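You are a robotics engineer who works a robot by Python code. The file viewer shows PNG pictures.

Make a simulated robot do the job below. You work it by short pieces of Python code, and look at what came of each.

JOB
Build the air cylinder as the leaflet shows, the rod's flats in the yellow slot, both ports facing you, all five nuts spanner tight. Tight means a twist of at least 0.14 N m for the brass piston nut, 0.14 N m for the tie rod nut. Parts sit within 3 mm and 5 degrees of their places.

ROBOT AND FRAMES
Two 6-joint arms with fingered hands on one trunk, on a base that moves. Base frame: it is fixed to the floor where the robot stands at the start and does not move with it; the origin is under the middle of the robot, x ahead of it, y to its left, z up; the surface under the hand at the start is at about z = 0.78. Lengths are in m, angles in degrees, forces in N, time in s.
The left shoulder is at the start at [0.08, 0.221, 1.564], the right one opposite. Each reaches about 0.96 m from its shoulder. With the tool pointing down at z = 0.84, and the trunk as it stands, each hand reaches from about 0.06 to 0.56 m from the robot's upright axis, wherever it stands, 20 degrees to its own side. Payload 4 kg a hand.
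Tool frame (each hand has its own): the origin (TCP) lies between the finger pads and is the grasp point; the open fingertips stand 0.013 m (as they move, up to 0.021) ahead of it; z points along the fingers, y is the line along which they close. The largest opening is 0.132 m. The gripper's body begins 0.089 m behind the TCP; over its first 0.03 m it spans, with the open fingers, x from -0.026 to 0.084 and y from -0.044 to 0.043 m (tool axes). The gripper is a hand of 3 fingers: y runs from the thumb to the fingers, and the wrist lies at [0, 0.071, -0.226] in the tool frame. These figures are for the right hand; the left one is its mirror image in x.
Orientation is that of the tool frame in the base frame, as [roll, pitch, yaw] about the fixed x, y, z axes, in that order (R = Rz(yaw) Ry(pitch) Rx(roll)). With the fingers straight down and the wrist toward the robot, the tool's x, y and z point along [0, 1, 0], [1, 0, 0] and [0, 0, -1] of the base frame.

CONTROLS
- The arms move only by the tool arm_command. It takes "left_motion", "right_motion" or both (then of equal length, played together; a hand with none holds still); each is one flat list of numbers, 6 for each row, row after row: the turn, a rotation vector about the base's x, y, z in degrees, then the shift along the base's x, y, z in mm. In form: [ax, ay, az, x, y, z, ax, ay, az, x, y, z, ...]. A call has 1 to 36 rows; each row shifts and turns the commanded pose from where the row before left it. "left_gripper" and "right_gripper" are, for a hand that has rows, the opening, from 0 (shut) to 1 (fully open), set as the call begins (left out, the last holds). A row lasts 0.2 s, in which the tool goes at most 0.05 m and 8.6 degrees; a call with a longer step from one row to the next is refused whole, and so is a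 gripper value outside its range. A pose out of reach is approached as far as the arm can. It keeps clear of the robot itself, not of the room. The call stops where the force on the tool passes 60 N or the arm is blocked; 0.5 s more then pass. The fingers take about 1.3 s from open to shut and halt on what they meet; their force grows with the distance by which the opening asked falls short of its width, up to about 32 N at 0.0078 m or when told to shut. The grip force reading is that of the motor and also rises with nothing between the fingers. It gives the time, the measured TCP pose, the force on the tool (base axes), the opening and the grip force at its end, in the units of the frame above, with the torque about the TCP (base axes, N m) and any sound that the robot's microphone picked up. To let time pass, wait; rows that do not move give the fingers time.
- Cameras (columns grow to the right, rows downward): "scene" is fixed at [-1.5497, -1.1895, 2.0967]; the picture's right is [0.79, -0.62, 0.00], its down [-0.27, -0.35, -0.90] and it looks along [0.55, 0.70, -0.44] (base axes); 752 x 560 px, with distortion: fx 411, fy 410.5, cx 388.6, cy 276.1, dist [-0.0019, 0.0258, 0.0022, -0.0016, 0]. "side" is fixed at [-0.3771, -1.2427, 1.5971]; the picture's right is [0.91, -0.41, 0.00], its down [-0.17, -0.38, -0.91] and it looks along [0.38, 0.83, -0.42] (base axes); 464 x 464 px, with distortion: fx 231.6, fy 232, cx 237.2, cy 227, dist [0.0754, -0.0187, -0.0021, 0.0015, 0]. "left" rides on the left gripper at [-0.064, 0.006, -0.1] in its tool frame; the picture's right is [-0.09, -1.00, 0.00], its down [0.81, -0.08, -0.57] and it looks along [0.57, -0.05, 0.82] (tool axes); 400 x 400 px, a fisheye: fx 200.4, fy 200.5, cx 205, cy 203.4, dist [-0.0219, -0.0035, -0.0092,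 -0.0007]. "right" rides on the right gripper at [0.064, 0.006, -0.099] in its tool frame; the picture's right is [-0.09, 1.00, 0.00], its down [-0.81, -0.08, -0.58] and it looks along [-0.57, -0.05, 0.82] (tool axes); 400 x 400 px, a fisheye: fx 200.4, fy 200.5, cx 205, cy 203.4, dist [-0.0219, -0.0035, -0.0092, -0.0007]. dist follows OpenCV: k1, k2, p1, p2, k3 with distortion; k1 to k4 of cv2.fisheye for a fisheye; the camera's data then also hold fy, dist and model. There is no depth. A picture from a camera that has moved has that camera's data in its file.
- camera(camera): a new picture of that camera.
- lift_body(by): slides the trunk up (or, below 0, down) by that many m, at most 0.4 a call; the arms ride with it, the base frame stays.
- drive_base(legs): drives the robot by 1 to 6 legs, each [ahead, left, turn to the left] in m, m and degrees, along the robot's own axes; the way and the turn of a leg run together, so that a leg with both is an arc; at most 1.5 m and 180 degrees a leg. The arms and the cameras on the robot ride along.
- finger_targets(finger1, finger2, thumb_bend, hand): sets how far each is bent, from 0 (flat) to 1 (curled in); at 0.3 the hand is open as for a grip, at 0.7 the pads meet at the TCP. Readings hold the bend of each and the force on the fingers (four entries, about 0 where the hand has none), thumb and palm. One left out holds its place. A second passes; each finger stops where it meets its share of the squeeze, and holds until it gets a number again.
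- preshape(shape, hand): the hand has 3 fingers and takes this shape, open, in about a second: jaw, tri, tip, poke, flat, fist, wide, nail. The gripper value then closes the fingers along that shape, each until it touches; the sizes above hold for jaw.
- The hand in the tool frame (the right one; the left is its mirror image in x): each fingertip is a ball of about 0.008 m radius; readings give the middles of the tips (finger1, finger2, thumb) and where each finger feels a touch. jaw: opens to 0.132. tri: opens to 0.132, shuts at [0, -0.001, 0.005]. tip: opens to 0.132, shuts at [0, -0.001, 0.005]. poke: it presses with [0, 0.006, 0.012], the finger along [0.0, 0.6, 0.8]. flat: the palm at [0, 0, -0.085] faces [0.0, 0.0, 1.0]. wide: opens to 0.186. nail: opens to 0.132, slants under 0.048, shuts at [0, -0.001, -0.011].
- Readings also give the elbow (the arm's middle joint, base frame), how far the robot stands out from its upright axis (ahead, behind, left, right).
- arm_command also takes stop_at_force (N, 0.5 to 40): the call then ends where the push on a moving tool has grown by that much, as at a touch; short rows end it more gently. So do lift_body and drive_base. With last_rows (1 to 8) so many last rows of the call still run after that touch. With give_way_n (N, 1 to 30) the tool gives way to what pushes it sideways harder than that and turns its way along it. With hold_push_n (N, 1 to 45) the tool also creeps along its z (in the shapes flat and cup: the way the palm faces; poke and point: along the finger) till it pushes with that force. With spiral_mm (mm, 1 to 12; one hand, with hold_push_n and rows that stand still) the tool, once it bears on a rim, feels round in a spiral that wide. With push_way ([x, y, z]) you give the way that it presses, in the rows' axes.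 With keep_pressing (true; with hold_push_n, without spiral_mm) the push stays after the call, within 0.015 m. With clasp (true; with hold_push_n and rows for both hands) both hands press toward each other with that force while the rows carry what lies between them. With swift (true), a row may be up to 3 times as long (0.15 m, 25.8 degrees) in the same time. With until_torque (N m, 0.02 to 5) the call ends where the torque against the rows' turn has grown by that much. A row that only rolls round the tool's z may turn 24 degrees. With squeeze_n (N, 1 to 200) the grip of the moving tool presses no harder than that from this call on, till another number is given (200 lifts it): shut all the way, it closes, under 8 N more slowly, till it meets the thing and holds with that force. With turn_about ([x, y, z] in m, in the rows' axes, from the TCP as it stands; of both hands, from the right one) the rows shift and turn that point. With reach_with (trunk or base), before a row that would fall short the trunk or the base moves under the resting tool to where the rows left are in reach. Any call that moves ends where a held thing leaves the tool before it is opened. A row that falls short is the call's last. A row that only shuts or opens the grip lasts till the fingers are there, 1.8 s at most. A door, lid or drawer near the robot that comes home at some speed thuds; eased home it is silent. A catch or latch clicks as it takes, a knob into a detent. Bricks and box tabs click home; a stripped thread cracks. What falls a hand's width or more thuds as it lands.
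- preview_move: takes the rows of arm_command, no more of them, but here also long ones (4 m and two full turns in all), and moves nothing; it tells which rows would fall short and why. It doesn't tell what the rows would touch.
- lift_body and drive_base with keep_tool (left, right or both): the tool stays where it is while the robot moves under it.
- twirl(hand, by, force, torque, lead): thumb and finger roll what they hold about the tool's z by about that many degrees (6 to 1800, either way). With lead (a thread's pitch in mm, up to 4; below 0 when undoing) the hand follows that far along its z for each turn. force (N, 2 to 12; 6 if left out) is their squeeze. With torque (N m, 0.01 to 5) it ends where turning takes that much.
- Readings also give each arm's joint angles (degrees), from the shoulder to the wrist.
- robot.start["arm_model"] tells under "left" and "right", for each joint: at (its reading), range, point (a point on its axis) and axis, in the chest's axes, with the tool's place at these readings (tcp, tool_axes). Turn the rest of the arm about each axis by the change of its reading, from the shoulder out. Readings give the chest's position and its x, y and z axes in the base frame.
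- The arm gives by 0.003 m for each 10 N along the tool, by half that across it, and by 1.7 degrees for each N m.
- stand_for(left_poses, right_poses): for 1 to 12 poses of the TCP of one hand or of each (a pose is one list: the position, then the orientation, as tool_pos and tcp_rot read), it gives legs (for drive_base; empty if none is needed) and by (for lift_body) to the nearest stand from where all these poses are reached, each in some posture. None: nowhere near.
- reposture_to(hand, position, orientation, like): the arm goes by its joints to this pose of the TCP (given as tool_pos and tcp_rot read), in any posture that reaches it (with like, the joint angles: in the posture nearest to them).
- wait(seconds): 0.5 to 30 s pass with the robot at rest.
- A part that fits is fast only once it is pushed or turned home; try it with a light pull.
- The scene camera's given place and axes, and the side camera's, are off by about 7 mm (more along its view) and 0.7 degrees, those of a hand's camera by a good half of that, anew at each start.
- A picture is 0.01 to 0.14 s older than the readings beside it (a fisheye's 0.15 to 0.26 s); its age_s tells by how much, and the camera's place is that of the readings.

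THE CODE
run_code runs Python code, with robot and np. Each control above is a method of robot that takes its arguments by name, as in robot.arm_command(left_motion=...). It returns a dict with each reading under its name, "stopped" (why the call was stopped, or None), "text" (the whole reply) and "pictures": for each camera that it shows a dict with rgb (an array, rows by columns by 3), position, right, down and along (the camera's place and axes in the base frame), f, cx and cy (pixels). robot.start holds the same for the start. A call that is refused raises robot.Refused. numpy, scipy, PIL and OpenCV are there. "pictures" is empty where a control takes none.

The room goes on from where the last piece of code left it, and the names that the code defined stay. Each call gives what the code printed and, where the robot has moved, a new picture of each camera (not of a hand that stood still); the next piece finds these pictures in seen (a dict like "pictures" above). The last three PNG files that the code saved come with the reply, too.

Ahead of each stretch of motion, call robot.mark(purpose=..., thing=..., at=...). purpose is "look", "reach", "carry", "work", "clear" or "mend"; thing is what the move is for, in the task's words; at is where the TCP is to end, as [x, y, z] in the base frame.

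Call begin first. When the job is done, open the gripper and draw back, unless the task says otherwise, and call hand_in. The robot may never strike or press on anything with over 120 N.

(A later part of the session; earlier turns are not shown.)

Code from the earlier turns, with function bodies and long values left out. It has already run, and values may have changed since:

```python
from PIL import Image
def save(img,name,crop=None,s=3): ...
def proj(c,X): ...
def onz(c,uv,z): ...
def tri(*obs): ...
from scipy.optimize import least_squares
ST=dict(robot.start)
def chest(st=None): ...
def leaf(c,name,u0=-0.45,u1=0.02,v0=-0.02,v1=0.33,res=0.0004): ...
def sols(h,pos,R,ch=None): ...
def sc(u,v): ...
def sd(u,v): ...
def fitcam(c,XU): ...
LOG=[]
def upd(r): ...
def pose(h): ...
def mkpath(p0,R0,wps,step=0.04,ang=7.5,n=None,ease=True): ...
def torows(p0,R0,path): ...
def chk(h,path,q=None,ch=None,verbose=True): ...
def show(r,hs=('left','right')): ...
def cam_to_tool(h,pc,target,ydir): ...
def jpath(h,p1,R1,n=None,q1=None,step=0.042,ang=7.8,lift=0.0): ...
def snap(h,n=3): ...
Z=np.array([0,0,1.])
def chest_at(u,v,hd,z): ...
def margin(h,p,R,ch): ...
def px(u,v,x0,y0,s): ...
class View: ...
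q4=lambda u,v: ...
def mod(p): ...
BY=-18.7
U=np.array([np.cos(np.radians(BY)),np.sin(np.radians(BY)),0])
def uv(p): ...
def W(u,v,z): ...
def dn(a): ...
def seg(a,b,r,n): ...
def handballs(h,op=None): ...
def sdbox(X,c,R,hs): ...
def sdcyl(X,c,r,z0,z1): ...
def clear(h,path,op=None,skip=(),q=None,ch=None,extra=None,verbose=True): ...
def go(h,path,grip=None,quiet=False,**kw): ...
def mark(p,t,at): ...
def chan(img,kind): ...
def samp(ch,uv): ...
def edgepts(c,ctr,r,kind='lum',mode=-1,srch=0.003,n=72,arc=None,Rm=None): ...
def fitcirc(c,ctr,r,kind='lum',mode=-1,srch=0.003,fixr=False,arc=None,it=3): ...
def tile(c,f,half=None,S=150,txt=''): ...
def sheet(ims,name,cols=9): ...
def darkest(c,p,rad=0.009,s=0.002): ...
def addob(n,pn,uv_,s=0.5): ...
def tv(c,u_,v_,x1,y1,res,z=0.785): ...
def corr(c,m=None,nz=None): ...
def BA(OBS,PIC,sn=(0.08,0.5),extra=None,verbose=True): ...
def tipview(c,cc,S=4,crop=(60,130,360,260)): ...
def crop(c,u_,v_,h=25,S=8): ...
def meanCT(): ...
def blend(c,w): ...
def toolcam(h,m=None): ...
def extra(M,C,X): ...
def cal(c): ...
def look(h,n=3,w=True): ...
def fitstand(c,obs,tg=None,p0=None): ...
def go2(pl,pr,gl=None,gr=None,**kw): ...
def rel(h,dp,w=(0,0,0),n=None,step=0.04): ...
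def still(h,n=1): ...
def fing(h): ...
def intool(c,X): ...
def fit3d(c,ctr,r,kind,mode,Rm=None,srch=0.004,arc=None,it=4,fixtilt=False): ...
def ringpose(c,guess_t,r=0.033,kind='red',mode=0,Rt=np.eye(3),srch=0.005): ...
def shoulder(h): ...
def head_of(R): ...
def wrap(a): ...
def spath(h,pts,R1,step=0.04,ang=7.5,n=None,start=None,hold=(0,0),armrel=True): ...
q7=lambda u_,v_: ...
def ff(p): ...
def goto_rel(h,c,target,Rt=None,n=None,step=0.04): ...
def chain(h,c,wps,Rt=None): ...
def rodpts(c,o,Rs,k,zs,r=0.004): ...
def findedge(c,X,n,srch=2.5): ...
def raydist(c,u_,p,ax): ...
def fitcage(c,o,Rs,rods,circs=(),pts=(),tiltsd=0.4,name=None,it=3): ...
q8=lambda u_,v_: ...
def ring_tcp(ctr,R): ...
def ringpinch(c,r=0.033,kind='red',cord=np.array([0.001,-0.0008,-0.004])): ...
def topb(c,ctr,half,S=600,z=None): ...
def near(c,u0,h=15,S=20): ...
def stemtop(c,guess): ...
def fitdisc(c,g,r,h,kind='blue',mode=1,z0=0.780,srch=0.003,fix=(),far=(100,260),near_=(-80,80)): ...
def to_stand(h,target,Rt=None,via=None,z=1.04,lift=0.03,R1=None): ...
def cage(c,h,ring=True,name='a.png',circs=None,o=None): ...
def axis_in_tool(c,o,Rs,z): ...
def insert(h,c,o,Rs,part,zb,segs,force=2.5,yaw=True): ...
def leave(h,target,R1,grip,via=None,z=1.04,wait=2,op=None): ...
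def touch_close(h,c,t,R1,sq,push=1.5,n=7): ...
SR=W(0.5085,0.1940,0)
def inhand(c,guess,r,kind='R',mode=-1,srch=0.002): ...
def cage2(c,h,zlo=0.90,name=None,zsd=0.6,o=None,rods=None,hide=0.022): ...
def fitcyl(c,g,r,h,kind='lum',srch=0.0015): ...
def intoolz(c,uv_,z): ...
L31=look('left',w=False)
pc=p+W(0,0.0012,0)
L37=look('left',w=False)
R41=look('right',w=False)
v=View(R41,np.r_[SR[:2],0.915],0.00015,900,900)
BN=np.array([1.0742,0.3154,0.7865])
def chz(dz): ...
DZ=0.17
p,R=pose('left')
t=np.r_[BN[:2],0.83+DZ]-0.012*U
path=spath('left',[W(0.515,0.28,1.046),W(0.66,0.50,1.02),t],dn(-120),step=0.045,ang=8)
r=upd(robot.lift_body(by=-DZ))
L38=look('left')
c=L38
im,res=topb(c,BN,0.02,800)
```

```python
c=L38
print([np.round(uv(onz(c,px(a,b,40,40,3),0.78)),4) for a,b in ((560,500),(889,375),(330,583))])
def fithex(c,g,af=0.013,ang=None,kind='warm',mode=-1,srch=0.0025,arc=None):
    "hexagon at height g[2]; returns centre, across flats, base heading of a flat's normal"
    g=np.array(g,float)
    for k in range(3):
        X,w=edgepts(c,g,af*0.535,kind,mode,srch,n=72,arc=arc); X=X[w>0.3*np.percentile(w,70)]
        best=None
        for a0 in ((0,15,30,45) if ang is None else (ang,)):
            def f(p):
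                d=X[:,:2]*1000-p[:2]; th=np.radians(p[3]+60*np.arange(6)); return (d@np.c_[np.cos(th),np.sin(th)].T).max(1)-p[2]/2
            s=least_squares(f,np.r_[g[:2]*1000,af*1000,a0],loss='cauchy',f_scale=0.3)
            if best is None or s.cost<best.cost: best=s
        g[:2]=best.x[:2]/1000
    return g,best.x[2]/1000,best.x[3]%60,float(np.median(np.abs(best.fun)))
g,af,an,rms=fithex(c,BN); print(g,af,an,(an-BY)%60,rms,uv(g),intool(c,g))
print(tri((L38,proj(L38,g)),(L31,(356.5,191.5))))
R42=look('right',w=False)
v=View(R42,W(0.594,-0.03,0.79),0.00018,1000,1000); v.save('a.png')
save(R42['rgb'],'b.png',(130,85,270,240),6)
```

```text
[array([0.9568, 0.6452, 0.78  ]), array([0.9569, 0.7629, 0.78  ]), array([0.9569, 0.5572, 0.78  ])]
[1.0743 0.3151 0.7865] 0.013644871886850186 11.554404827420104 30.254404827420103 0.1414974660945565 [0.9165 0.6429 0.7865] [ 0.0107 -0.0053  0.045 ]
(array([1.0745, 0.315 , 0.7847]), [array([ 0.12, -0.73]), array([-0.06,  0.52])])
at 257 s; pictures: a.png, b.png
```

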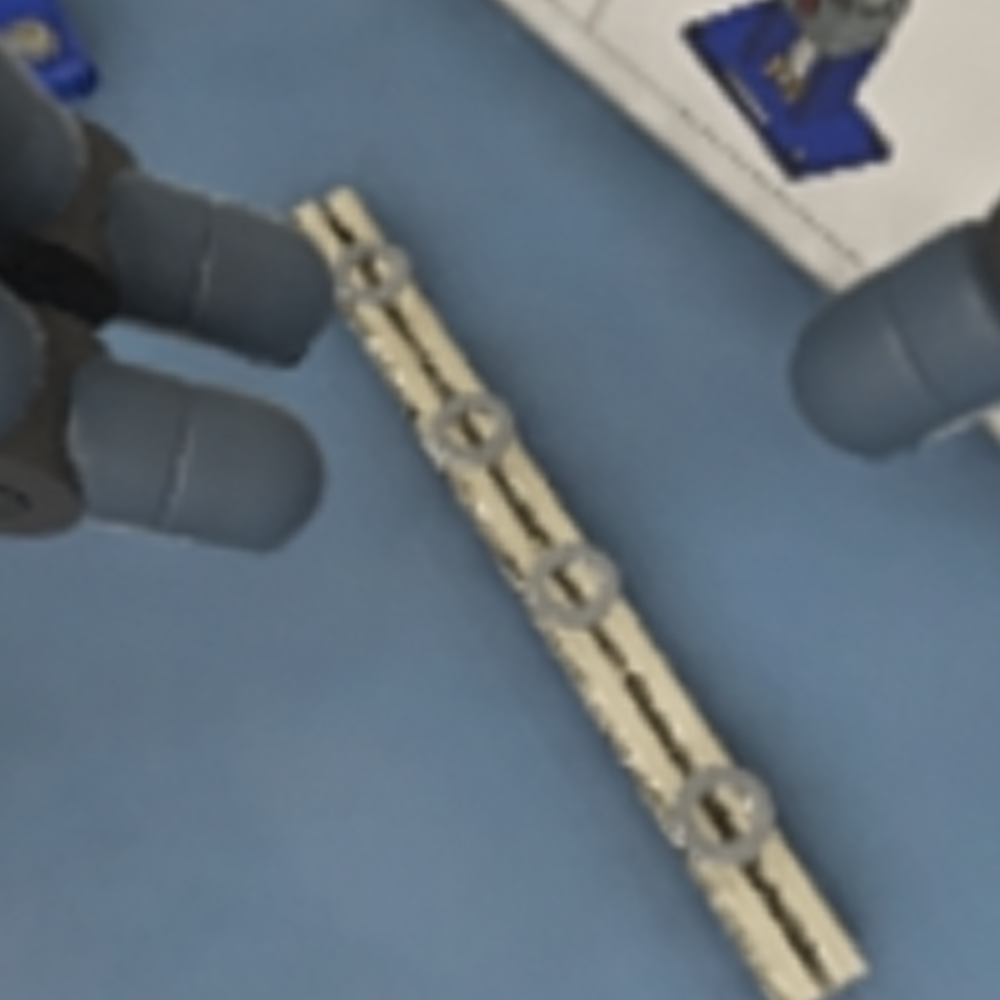

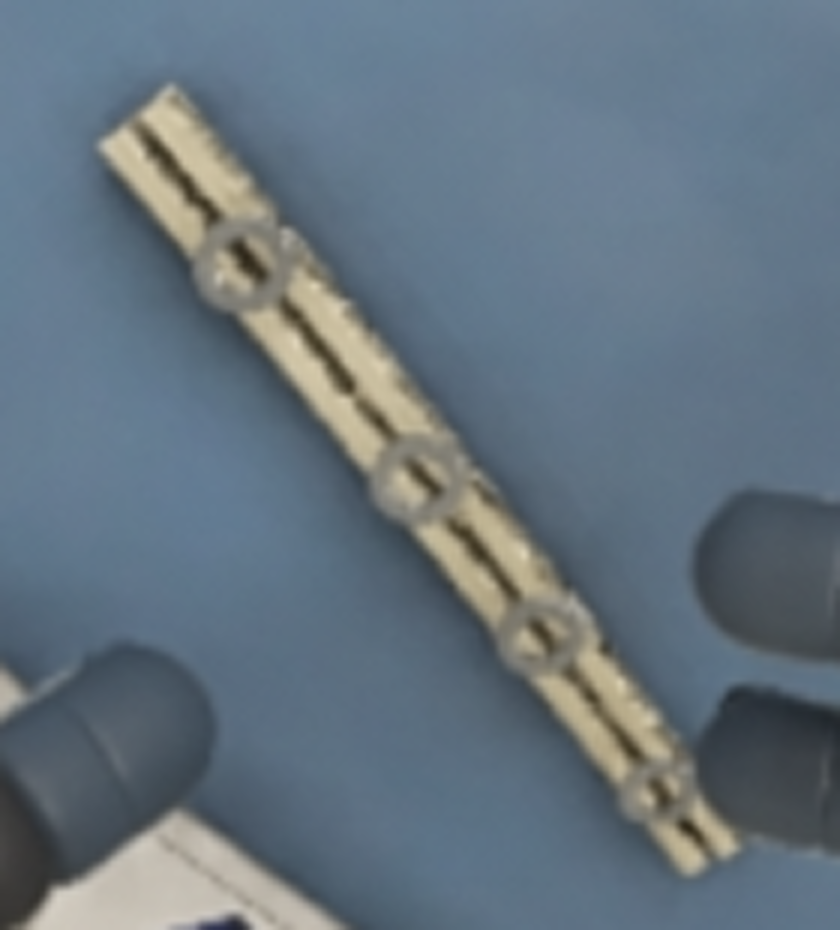

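```python
c=L38; BN=g.copy(); R1=dn(-101); pb,Rb=c['toolb']
t=BN-0.0035*R1[:,1]; t[2]=0.796+(pb[2]-pose('left')[0][2])
path=chain('left',c,[(np.r_[t[:2],t[2]+0.012],0.009),(t,0.004)],R1); clear('left',path)
r=go('left',path,grip=0.02/0.132)
L39=look('left'); c=L39
g,af,an,rms=fithex(c,BN); print(g,af,(an-BY)%60,rms,intool(c,g))
Image.fromarray(tipview(c['raw'],c,S=6,crop=(120,130,300,250))).save('a.png')
```

```text
left 7 rows; ikerr 0.0 jump 7 margin 25 [  15   48    0   27  -41  -62 -100] {'table': (-0.002, 6), 'wall': (0.009, 6), 'cap': (0.053, 6)}
t=260.0 stopped=None
 left pos=[1.0759, 0.319, 0.7945] rot=[179.8, 0.0, -29.6] F=[0.3, -0.7, -0.3] M=[-0.02, 0.01, 0.03] open=0.0204 grip=0.1 q=[14.8, 45.7, 0.0, 32.3, -39.7, -64.4, -102.3]
[1.0752 0.3163 0.7865] 0.013302240435583132 26.804419702581693 0.1286624155917968 [0.0004 0.0027 0.0083]
at 260 s; pictures: scene, left, side, a.png
```

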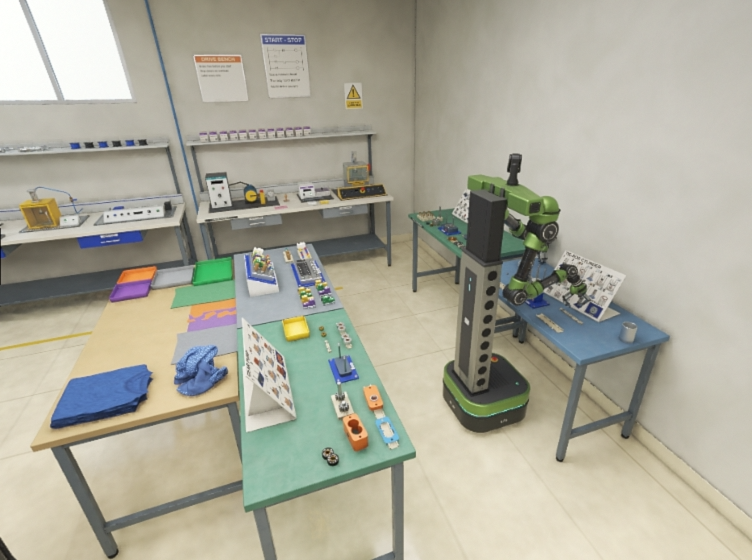

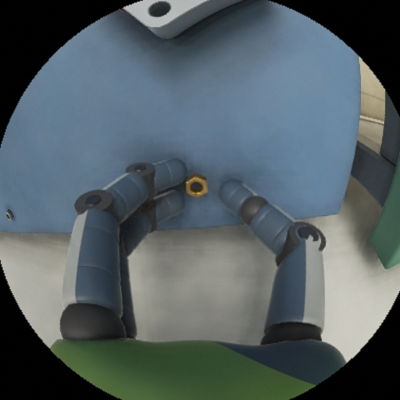

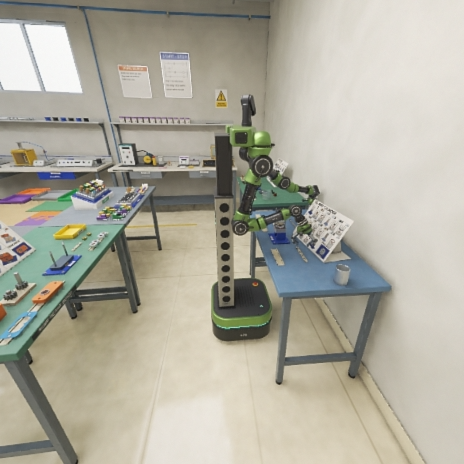

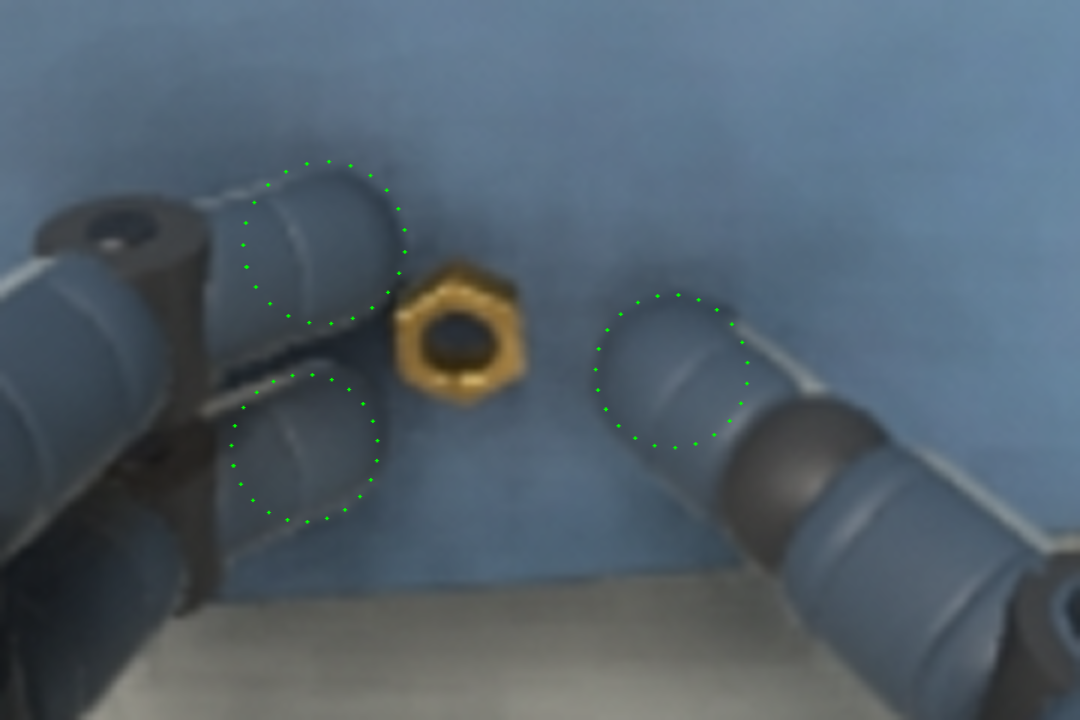

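```python
r=go('left',still('left',2),hold_push_n=1.5)
mark('work','brass piston nut',pose('left')[0])
q0=np.array(ST['left_joint angles']); t0=ST['clock']
r=upd(robot.twirl(hand='left',by=10,force=5)); print(r['text'])
L40=look('left',w=False); c=L40
g,af,an,rms=fithex(c,BN); print(g,af,(an-BY)%60,rms,intool(c,g))
Image.fromarray(tipview(c['raw'],c,S=6,crop=(120,130,300,250))).save('a.png')
```

```text
t=261.0 stopped=None
 left pos=[1.0762, 0.3191, 0.7943] rot=[179.8, 0.0, -29.6] F=[0.0, 0.3, 0.9] M=[-0.01, -0.02, 0.0] open=0.0204 grip=0.2 q=[14.8, 45.9, 0.0, 32.0, -39.8, -64.3, -102.1]
clock: 266.8
left_tool_pos: [1.0744, 0.32, 0.7964]
left_tcp_rot: [-179.9, -0.2, -39.8]
left_force: [0.2, 0.4, 0.2]
left_mean force: [0.13, 0.21, 0.92]
left_moment: [-0.01, -0.01, -0.01]
left_opening: 0.0049
left_finger_force: 0.1
left_shape: tip
left_bend: [0.69, 0.69, 0.68]
left_finger forces: [0.1, 0.0, 0.0, 0.0, 0.8, 0.1]
left_fingertips: [[-0.0121, 0.01, 0.0056], [0.0117, 0.01, 0.0053], [-0.0006, -0.0124, 0.0056]]
left_touch: [-, -, [0.0017, -0.0089, 0.0114]]
left_joint angles: [15.3, 41.4, 0.0, 40.8, -36.3, -60.9, -114.2]
left_elbow: [0.6966, 0.2879, 1.1064]
right_tool_pos: [0.5344, -0.2443, 0.861]
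right_tcp_rot: [-179.9, -0.2, -138.5]
right_force: [-0.1, -0.1, 0.6]
right_mean force: [-0.11, 0.07, -0.13]
right_moment: [-0.02, 0.02, 0.03]
right_opening: 0.0478
right_finger_force: 0.1
right_shape: nail
right_bend: [0.59, 0.59, 0.48]
right_finger forces: [0.1, 0.0, 0.0, 0.0, 0.1, 0.1]
right_fingertips: [[0.0113, 0.0319, -0.0105], [-0.0116, 0.032, -0.011], [-0.0005, -0.0317, -0.0118]]
right_joint angles: [0.5, -23.1, 0.0, 133.3, -19.3, -74.8, -151.6]
right_elbow: [0.1718, -0.078, 1.004]
trunk travel left (down, up): [-0.617, 0.223]
robot x, y, heading: [0.2743, 0.1181, -18.8]
stands out: [0.733, 0.29, 0.506, 0.337]
chest position: [0.2748, 0.1174, 1.3643]
chest axes: [[0.9471, -0.321, -0.0021], [0.321, 0.9471, -0.0005], [0.0021, -0.0002, 1.0]]
fingers rolled: 10.0
strokes: 1
[1.0771 0.3184 0.7865] 0.011153477223250895 23.82468599781549 0.20269322783784638 [ 0.0026 -0.0006  0.0106]
at 268 s; pictures: scene, left, side, a.png
```

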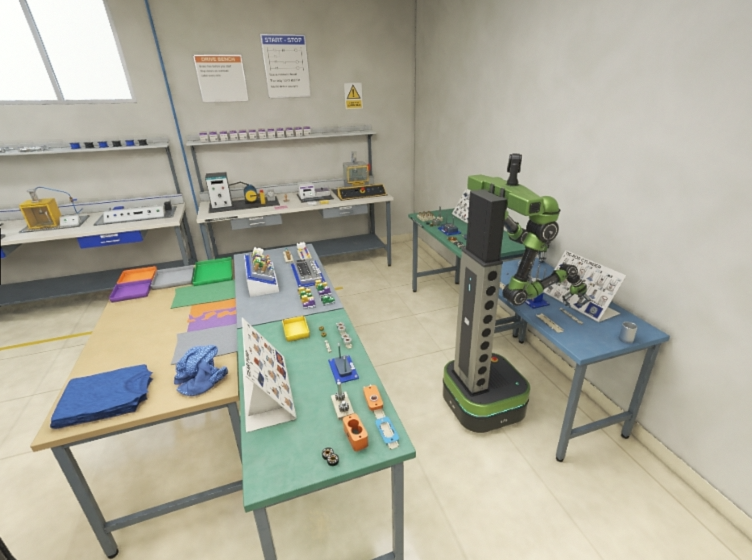

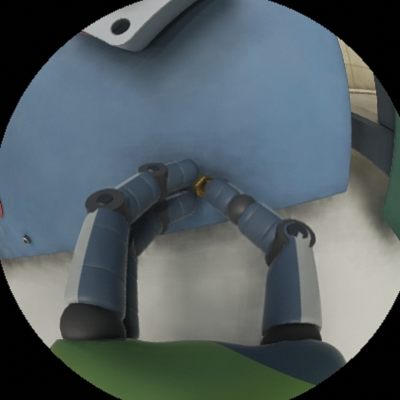

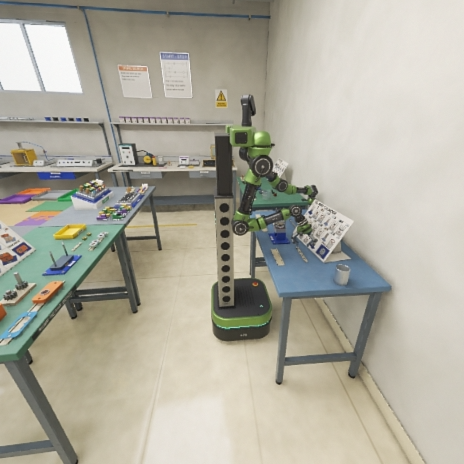

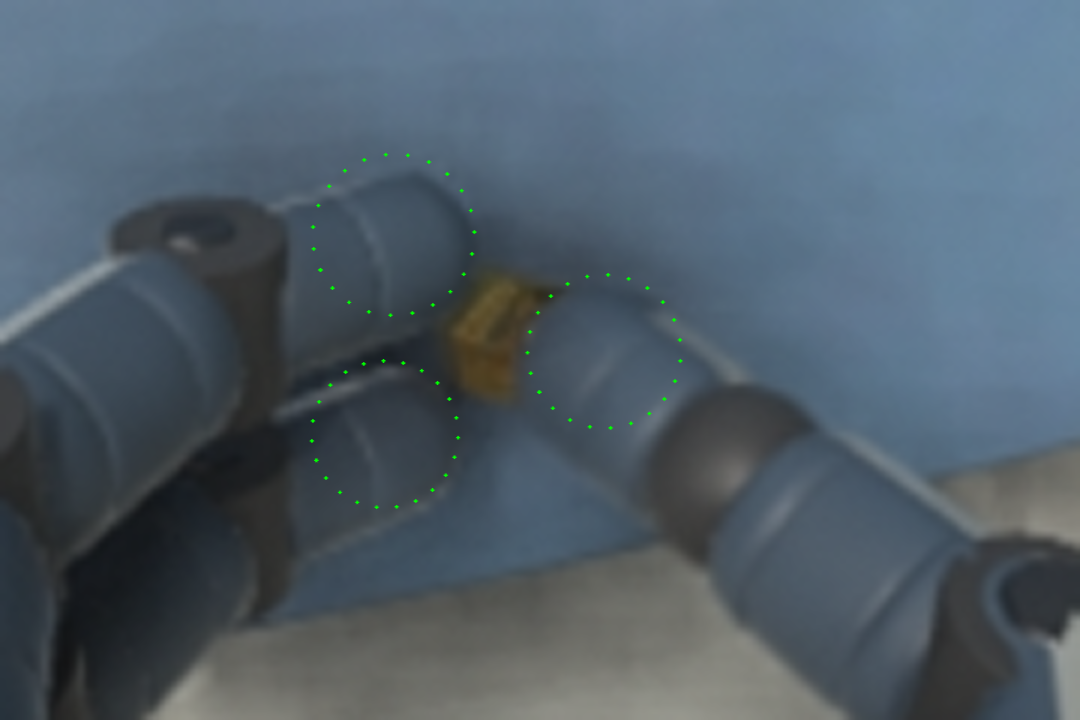

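```python
c=look('left',n=8,w=False); L40=c
im=c['rgb'][165:210,180:225].astype(float); im=np.clip((im/255)**0.7*330,0,255).astype(np.uint8)
save(im,'a.png',None,20)
print(c['toolb'])
```

```text
(array([1.0747, 0.3196, 0.7971]), array([[ 0.7682, -0.6402,  0.0053],
       [-0.6402, -0.7682,  0.0006],
       [ 0.0037, -0.0038, -1.    ]]))
at 268 s; pictures: a.png
```

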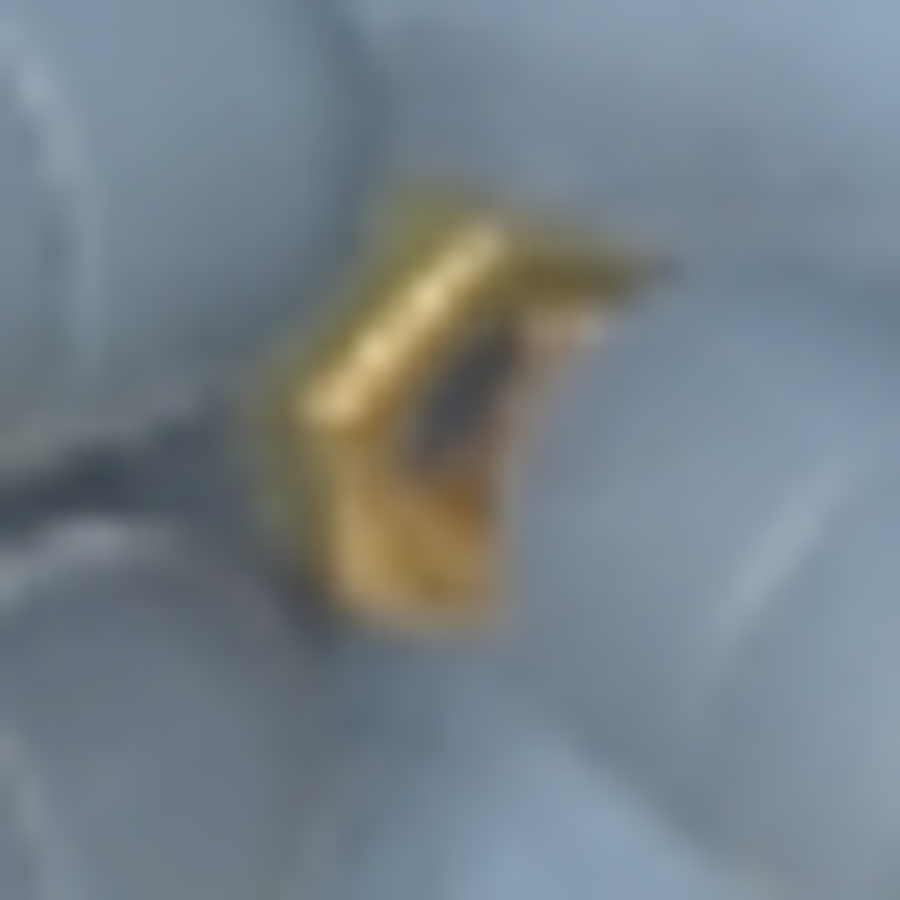

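```python
p,R=pose('left')
mark('mend','brass piston nut',p+0.012*Z)
r=go('left',still('left',1)+mkpath(p,R,[(p+0.012*Z,R,0.006)]),grip=0.025/0.132,squeeze_n=200)
upd(robot.preshape(shape='nail',hand='left'))
L41=look('left',w=False); c=L41
g,af,an,rms=fithex(c,BN,srch=0.004); print(g,af,(an-BY)%60,rms,intool(c,g))
save(c['rgb'],'a.png',(165,140,245,220),11)
```

```text
t=269.1 stopped=None
 left pos=[1.0755, 0.3187, 0.8099] rot=[-179.9, -0.2, -39.8] F=[0.0, -0.3, 0.3] M=[-0.01, 0.01, -0.01] open=0.0247 grip=0.1 q=[15.3, 40.6, 0.0, 44.2, -35.5, -63.1, -115.9]
[1.0755 0.3173 0.7865] 0.013441811183854159 21.546933115027958 0.17332087595264722 [0.0005 0.0011 0.0236]
at 270 s; pictures: scene, left, side, a.png
```

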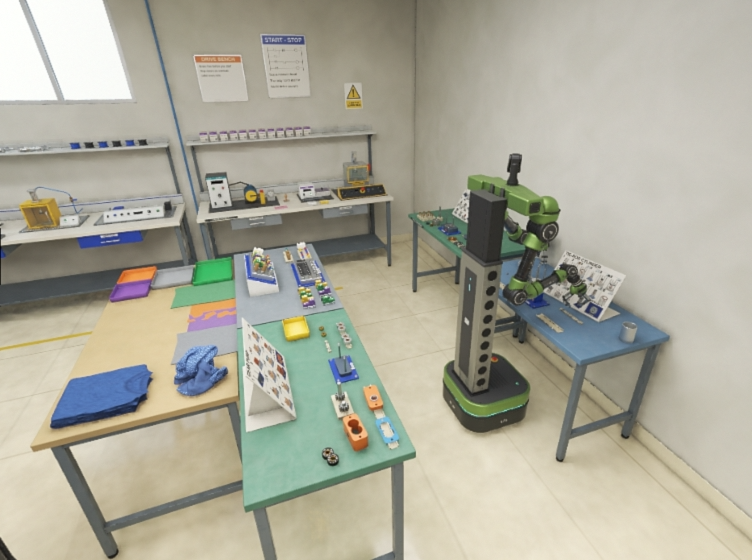

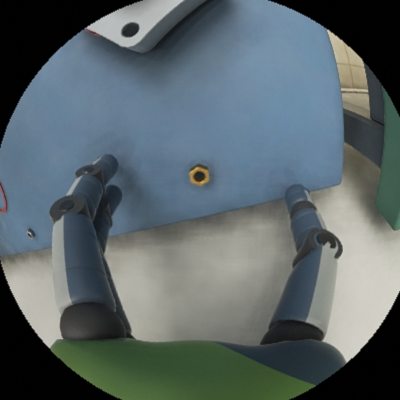

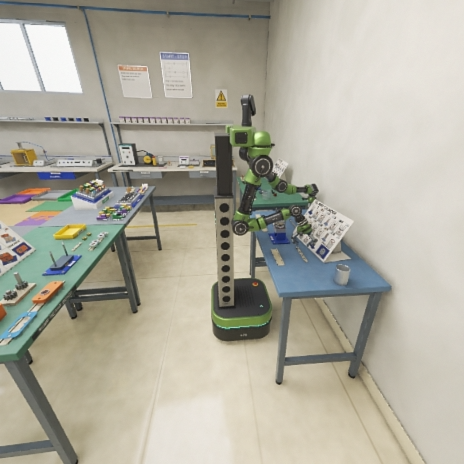

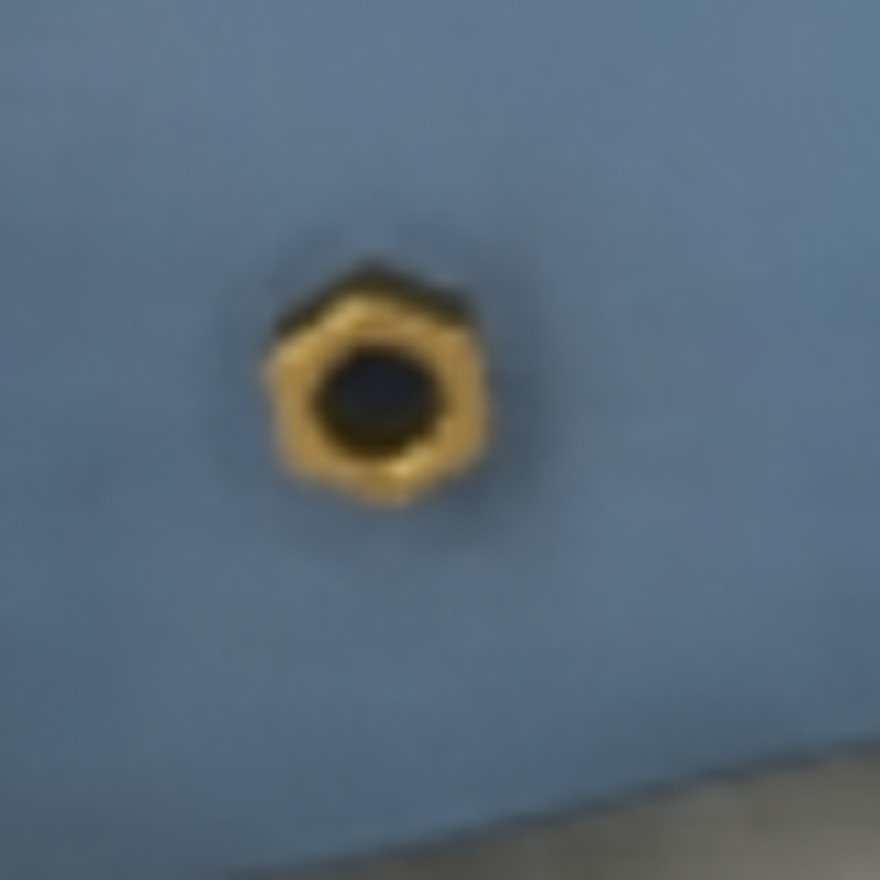

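```python
for i,c_ in enumerate(LOG):
    if 'tips' in c_:
        t=c_['tips']*1000; d=(t[0,1]+t[1,1])/2-t[2,1]
        if d<50: print(i,c_['hand'],c_['t'],np.round(c_['tool'][0],4),np.round(t,1).tolist(),round(d,1))
```

```text
14 left 22.4 [1.076  0.3923 0.8032] [[-11.8, 18.1, 4.0], [11.6, 17.4, 5.0], [-0.3, -18.5, 3.7]] 36.2
18 right 30.7 [ 0.7307 -0.5267  0.8094] [[12.5, 16.3, -10.5], [-11.4, 16.5, -11.5], [-0.5, -17.2, -10.8]] 33.6
19 right 35.4 [ 0.7321 -0.5289  0.7796] [[11.9, 5.6, -10.8], [-11.8, 5.6, -9.8], [0.9, -5.7, -13.2]] 11.3
20 right 36.9 [ 0.7319 -0.5284  0.8001] [[11.9, 5.6, -10.8], [-11.8, 5.6, -9.8], [-0.7, -6.0, -11.7]] 11.6
21 left 44.7 [0.5441 0.0235 1.0507] [[-11.8, 18.1, 4.0], [11.6, 17.4, 5.0], [-0.3, -18.5, 3.7]] 36.2
22 right 44.7 [ 0.5563 -0.2954  0.9909] [[11.9, 5.6, -10.8], [-12.4, 5.1, -9.4], [-0.7, -6.0, -11.7]] 11.4
23 left 49.9 [0.5414 0.0198 0.9447] [[-11.8, 18.1, 4.0], [11.6, 17.4, 5.0], [-0.3, -18.5, 3.7]] 36.2
24 left 54.5 [0.5446 0.0203 0.9096] [[-11.8, 18.1, 4.0], [11.6, 17.4, 5.0], [-0.3, -18.5, 3.7]] 36.2
26 right 57.9 [ 0.5562 -0.2953  0.9909] [[11.5, 6.0, -9.7], [-11.8, 5.2, -9.7], [0.0, -6.0, -13.0]] 11.6
27 right 64.0 [0.515  0.0301 1.0385] [[12.3, 4.2, -10.0], [-11.8, 3.9, -11.0], [-0.4, -6.2, -11.9]] 10.2
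29 right 64.5 [0.5151 0.0301 1.0384] [[12.3, 5.6, -11.3], [-11.9, 6.7, -10.0], [-0.1, -4.1, -13.0]] 10.2
30 right 65.0 [0.5151 0.0301 1.0384] [[12.3, 5.6, -11.3], [-11.9, 6.7, -10.0], [-0.1, -4.1, -13.0]] 10.2
31 right 65.5 [0.5151 0.0301 1.0384] [[12.3, 5.6, -11.3], [-11.9, 6.7, -10.0], [-0.1, -4.1, -13.0]] 10.2
32 right 66.0 [0.5151 0.0301 1.0384] [[12.3, 5.6, -11.3], [-11.9, 4.6, -10.2], [0.3, -5.1, -11.9]] 10.2
33 right 66.0 [0.5151 0.0301 1.0384] [[12.3, 5.6, -11.3], [-11.9, 4.6, -10.2], [0.3, -5.1, -11.9]] 10.2
34 right 72.6 [0.5127 0.03   0.9003] [[11.5, 5.5, -10.8], [-11.9, 4.6, -10.2], [0.3, -5.1, -11.9]] 10.2
35 right 76.4 [0.5155 0.0315 0.8856] [[11.7, 14.9, -11.4], [-11.4, 15.5, -11.1], [0.0, -16.3, -12.4]] 31.5
37 left 82.3 [0.6605 0.2311 0.8845] [[-11.8, 11.7, 5.0], [12.1, 14.5, 4.2], [0.0, -13.3, 3.6]] 26.4
38 left 84.1 [0.6598 0.2309 0.9442] [[-11.8, 11.7, 5.0], [12.1, 14.5, 4.2], [0.1, -12.7, 3.8]] 25.8
39 right 84.1 [0.5156 0.0315 0.8855] [[11.7, 14.9, -11.4], [-11.4, 15.5, -11.1], [0.0, -16.3, -12.4]] 31.5
40 right 85.7 [0.5156 0.0315 0.8855] [[11.7, 14.9, -11.4], [-11.4, 15.5, -11.1], [0.0, -16.3, -12.4]] 31.5
41 left 85.7 [0.6599 0.232  0.99  ] [[-11.8, 11.7, 5.0], [12.1, 14.5, 4.2], [0.1, -12.7, 3.8]] 25.8
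42 right 87.2 [0.5157 0.0315 0.8855] [[11.7, 14.9, -11.4], [-11.4, 15.5, -11.1], [0.0, -16.3, -12.4]] 31.5
43 left 87.2 [0.6592 0.2308 0.9903] [[-11.8, 11.7, 5.0], [12.1, 14.5, 4.2], [0.0, -12.4, 4.2]] 25.5
44 left 92.3 [0.6573 0.2327 0.8848] [[-11.8, 11.7, 5.0], [12.1, 14.5, 4.2], [0.0, -12.9, 3.9]] 26.0
45 left 99.7 [0.6612 0.2288 0.8856] [[-12.1, 15.2, 5.1], [11.9, 11.8, 5.8], [0.2, -13.8, 4.1]] 27.3
47 left 103.5 [0.5436 0.0175 1.041 ] [[-12.1, 15.2, 5.1], [11.6, 10.9, 4.5], [0.2, -12.8, 3.2]] 25.8
48 left 111.5 [0.5442 0.0173 0.9026] [[-11.2, 14.0, 3.9], [11.6, 10.9, 4.5], [0.2, -12.8, 3.2]] 25.2
49 left 113.3 [0.5446 0.0172 0.9027] [[-11.8, 22.9, 6.1], [12.0, 22.6, 6.1], [0.1, -23.6, 4.4]] 46.3
51 right 121.8 [ 0.4722 -0.2658  0.7937] [[11.7, 17.2, 4.8], [-11.7, 16.0, 5.2], [0.2, -18.0, 3.6]] 34.6
52 left 121.8 [0.7892 0.4409 0.8288] [[-11.8, 22.9, 6.1], [11.9, 22.9, 5.9], [0.1, -23.6, 4.4]] 46.5
53 right 125.7 [0.5473 0.0231 1.0407] [[11.7, 17.2, 4.8], [-11.7, 16.0, 5.2], [0.2, -18.0, 3.6]] 34.6
54 right 128.0 [0.5434 0.0181 0.9586] [[11.7, 17.2, 4.8], [-11.7, 16.0, 5.2], [0.2, -18.0, 3.6]] 34.6
55 right 133.3 [0.5442 0.0216 0.9058] [[11.7, 17.2, 4.8], [-11.7, 16.0, 5.2], [0.2, -18.0, 3.6]] 34.6
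64 right 170.3 [ 0.4234 -0.4462  0.8024] [[12.0, 9.6, 5.1], [-12.3, 10.2, 5.0], [0.1, -9.8, 4.1]] 19.7
90 left 257.2 [1.0642 0.3202 0.8322] [[-12.1, 21.9, 4.8], [12.5, 22.6, 4.1], [-0.7, -22.8, 4.0]] 45.0
92 left 260.5 [1.0761 0.3191 0.7946] [[-11.8, 16.8, 4.6], [12.7, 18.7, 4.0], [0.1, -19.5, 5.0]] 37.2
93 left 266.8 [1.0744 0.32   0.7964] [[-12.1, 10.0, 5.6], [11.7, 10.0, 5.3], [-0.6, -12.4, 5.6]] 22.4
94 left 266.8 [1.0744 0.32   0.7964] [[-12.1, 10.0, 5.6], [11.7, 10.0, 5.3], [-0.6, -12.4, 5.6]] 22.4
at 270 s; pictures: none, as the robot has not moved
```

```python
c=L41; BN=g.copy(); R1=dn(-101); pb,Rb=c['toolb']
t=BN-0.0025*R1[:,1]; t[2]=0.783+(pb[2]-pose('left')[0][2])
mark('reach','brass piston nut',np.r_[t[:2],0.78])
path=still('left',2)+chain('left',c,[(np.r_[t[:2],t[2]+0.016],0.004),(t,0.005)],R1); clear('left',path,op=0.02)
r=go('left',path,grip=0.015/0.132); fing('left')
L42=look('left'); c=L42
g,af,an,rms=fithex(c,BN); print(g,af,(an-BY)%60,rms,intool(c,g))
Image.fromarray(tipview(c['raw'],c,S=6,crop=(120,140,300,260))).save('a.png')
```

```text
left 9 rows; ikerr 0.1 jump 8 margin 10 [ 15  55   0  12 -44 -56 -94] {'table': (-0.015, 8), 'wall': (0.009, 4), 'cap': (0.041, 8)}
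t=274.4 stopped=None
 left pos=[1.0784, 0.3207, 0.7813] rot=[179.8, -0.2, -29.7] F=[-0.1, 0.7, 0.5] M=[-0.01, -0.01, 0.01] open=0.0153 grip=0.0 q=[14.9, 48.6, 0.0, 24.4, -41.6, -60.4, -98.5]
 tips [[-0.0127, 0.016, -0.0116], [0.0128, 0.0153, -0.0104], [-0.0005, -0.0168, -0.0119]] ff [0.0, 0.0, 0.1, 0.0, 0.0, 0.1] bend [0.71, 0.71, 0.51] {'left_touch': [None, None, [0.0017, -0.0089, 0.0114]]}
[1.0755 0.3179 0.7865] 0.01306775829954122 20.344840166491373 0.16025145352507453 [-0.0002  0.0029 -0.0048]
at 275 s; pictures: scene, left, side, a.png
```

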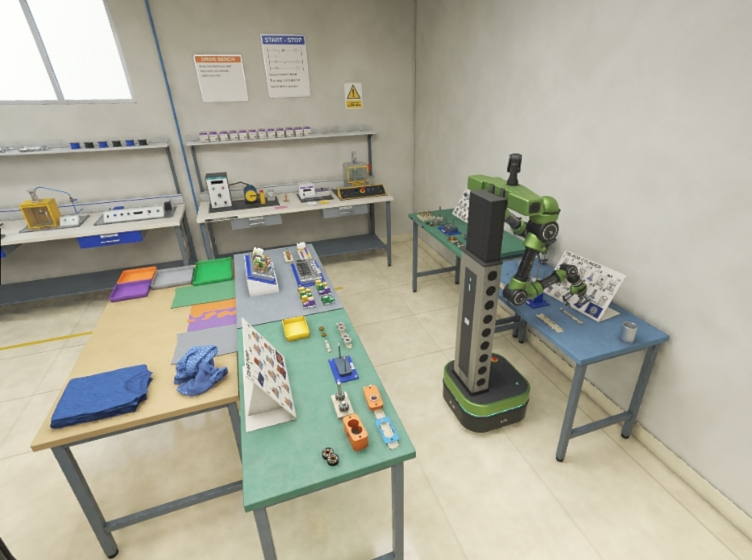

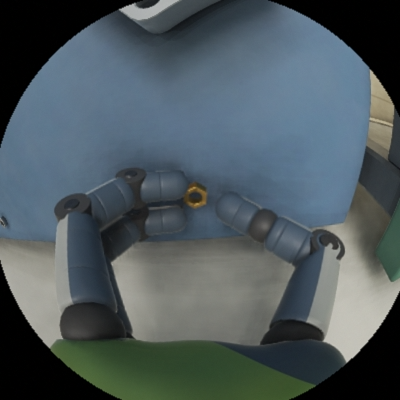

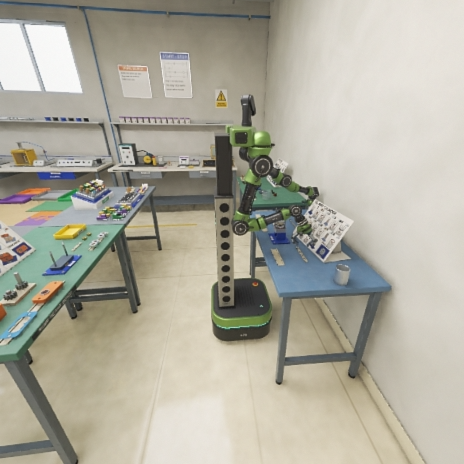

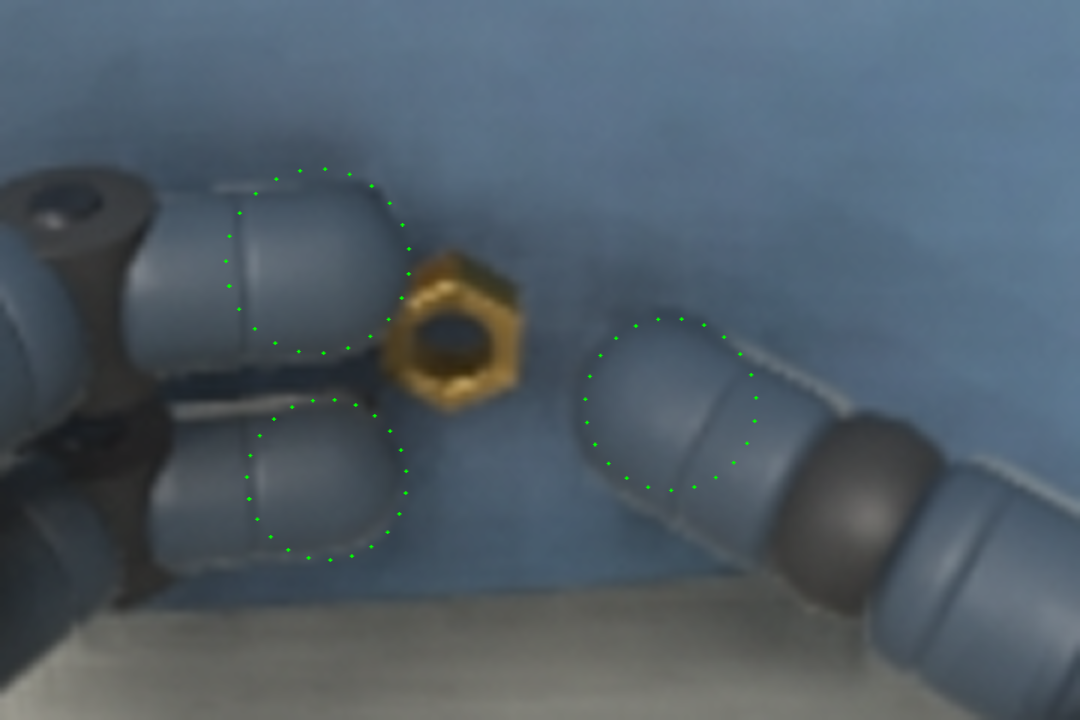

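```python
r=go('left',still('left',4),hold_push_n=3); fing('left')
r=go('left',still('left',6),grip=0,squeeze_n=5,hold_push_n=3); fing('left')
L43=look('left',w=False); c=L43
g,af,an,rms=fithex(c,BN); print(g,af,(an-BY)%60,rms,intool(c,g))
Image.fromarray(tipview(c['raw'],c,S=8,crop=(140,150,270,245))).save('a.png')
```

```text
t=276.0 stopped=None
 left pos=[1.0762, 0.3199, 0.7775] rot=[179.9, -0.2, -29.7] F=[-0.4, -0.5, 1.8] M=[0.01, -0.01, -0.01] open=0.0154 grip=0.1 q=[14.9, 50.4, 0.0, 20.1, -42.6, -58.5, -96.6]
 tips [[-0.0127, 0.016, -0.0116], [0.0128, 0.0153, -0.0104], [-0.0001, -0.0155, -0.0119]] ff [0.0, 0.1, 0.0, 0.1, 1.5, 0.0] bend [0.71, 0.71, 0.51] {'left_touch': [None, None, [-0.0005, -0.0152, -0.0026]]}
t=277.9 stopped=None
 left pos=[1.076, 0.3198, 0.7773] rot=[179.8, -0.2, -29.7] F=[-0.1, 0.6, 3.3] M=[-0.02, -0.01, 0.02] open=0.0025 grip=5.1 q=[14.9, 50.7, 0.0, 19.4, -42.7, -58.3, -96.3]
 tips [[-0.0126, 0.0097, -0.0118], [0.012, 0.0092, -0.0114], [0.0004, -0.01, -0.0133]] ff [3.7, 3.9, 0.0, 0.0, 5.0, 0.0] bend [0.74, 0.74, 0.57] {'left_touch': [[-0.0068, 0.0036, -0.0044], [0.0077, 0.0044, -0.0043], [0.0002, -0.0041, -0.0081]]}
[1.0745 0.3187 0.7865] 0.01226405139486824 29.16159227216647 0.2683338620419069 [-0.001   0.0017 -0.009 ]
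at 278 s; pictures: scene, left, side, a.png
```

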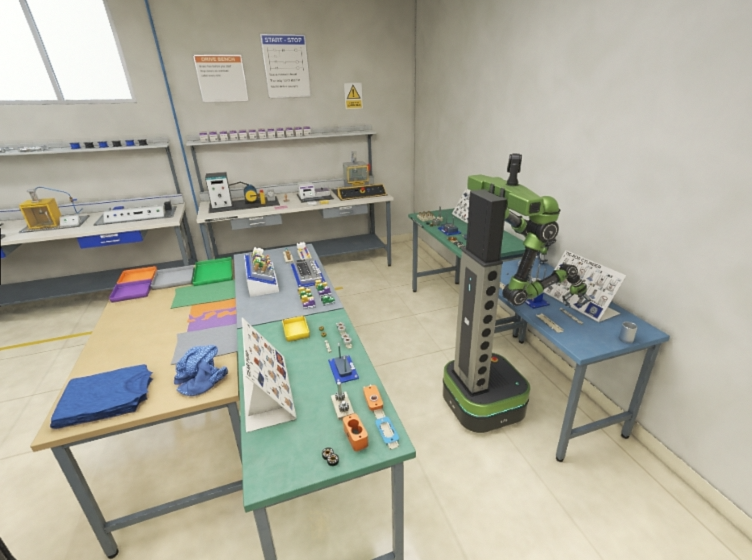

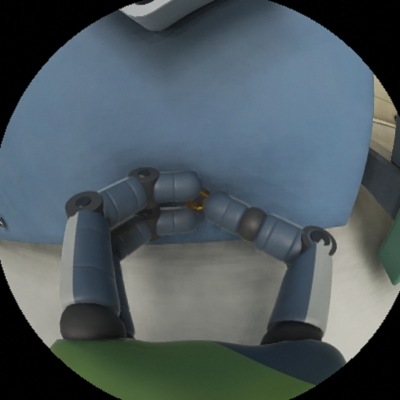

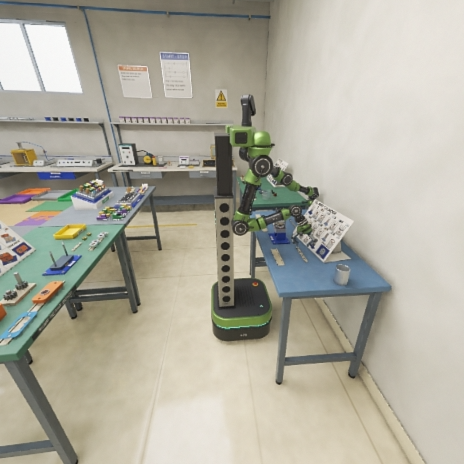

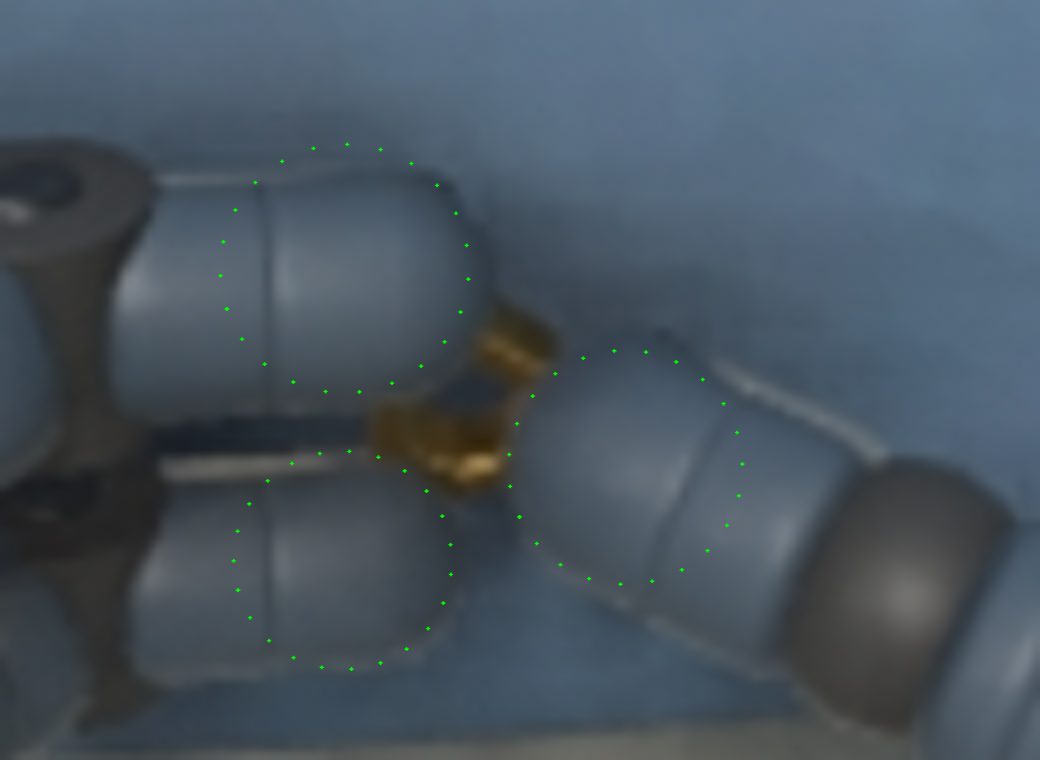

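```python
p,R=pose('left')
mark('carry','brass piston nut',p+0.02*Z)
r=go('left',mkpath(p,R,[(p+0.003*Z,R,0.001),(p+0.02*Z,R,0.006)])); fing('left')
L44=look('left',n=6); c=L44
im=np.clip((c['rgb'][170:235,165:235].astype(float)/255)**0.7*330,0,255).astype(np.uint8); save(im,'a.png',None,14)
im=np.clip((L43['rgb'][170:235,165:235].astype(float)/255)**0.7*330,0,255).astype(np.uint8); save(im,'b.png',None,14)
```

```text
t=279.5 stopped=None
 left pos=[1.0767, 0.3208, 0.7969] rot=[179.8, -0.2, -29.7] F=[-0.3, 0.0, 0.8] M=[0.0, 0.04, 0.0] open=0.0003 grip=5.1 q=[14.8, 45.3, 0.0, 33.5, -39.6, -64.8, -102.8]
 tips [[-0.0119, 0.0076, -0.0091], [0.012, 0.0083, -0.0101], [0.0, -0.0082, -0.013]] ff [4.0, 3.9, 0.0, 0.0, 4.7, 0.0] bend [0.74, 0.74, 0.58] {'left_touch': [[-0.0067, 0.0025, -0.0032], [0.0069, 0.003, -0.0034], [-0.0004, -0.003, -0.009]]}
at 280 s; pictures: scene, left, side, a.png, b.png
```

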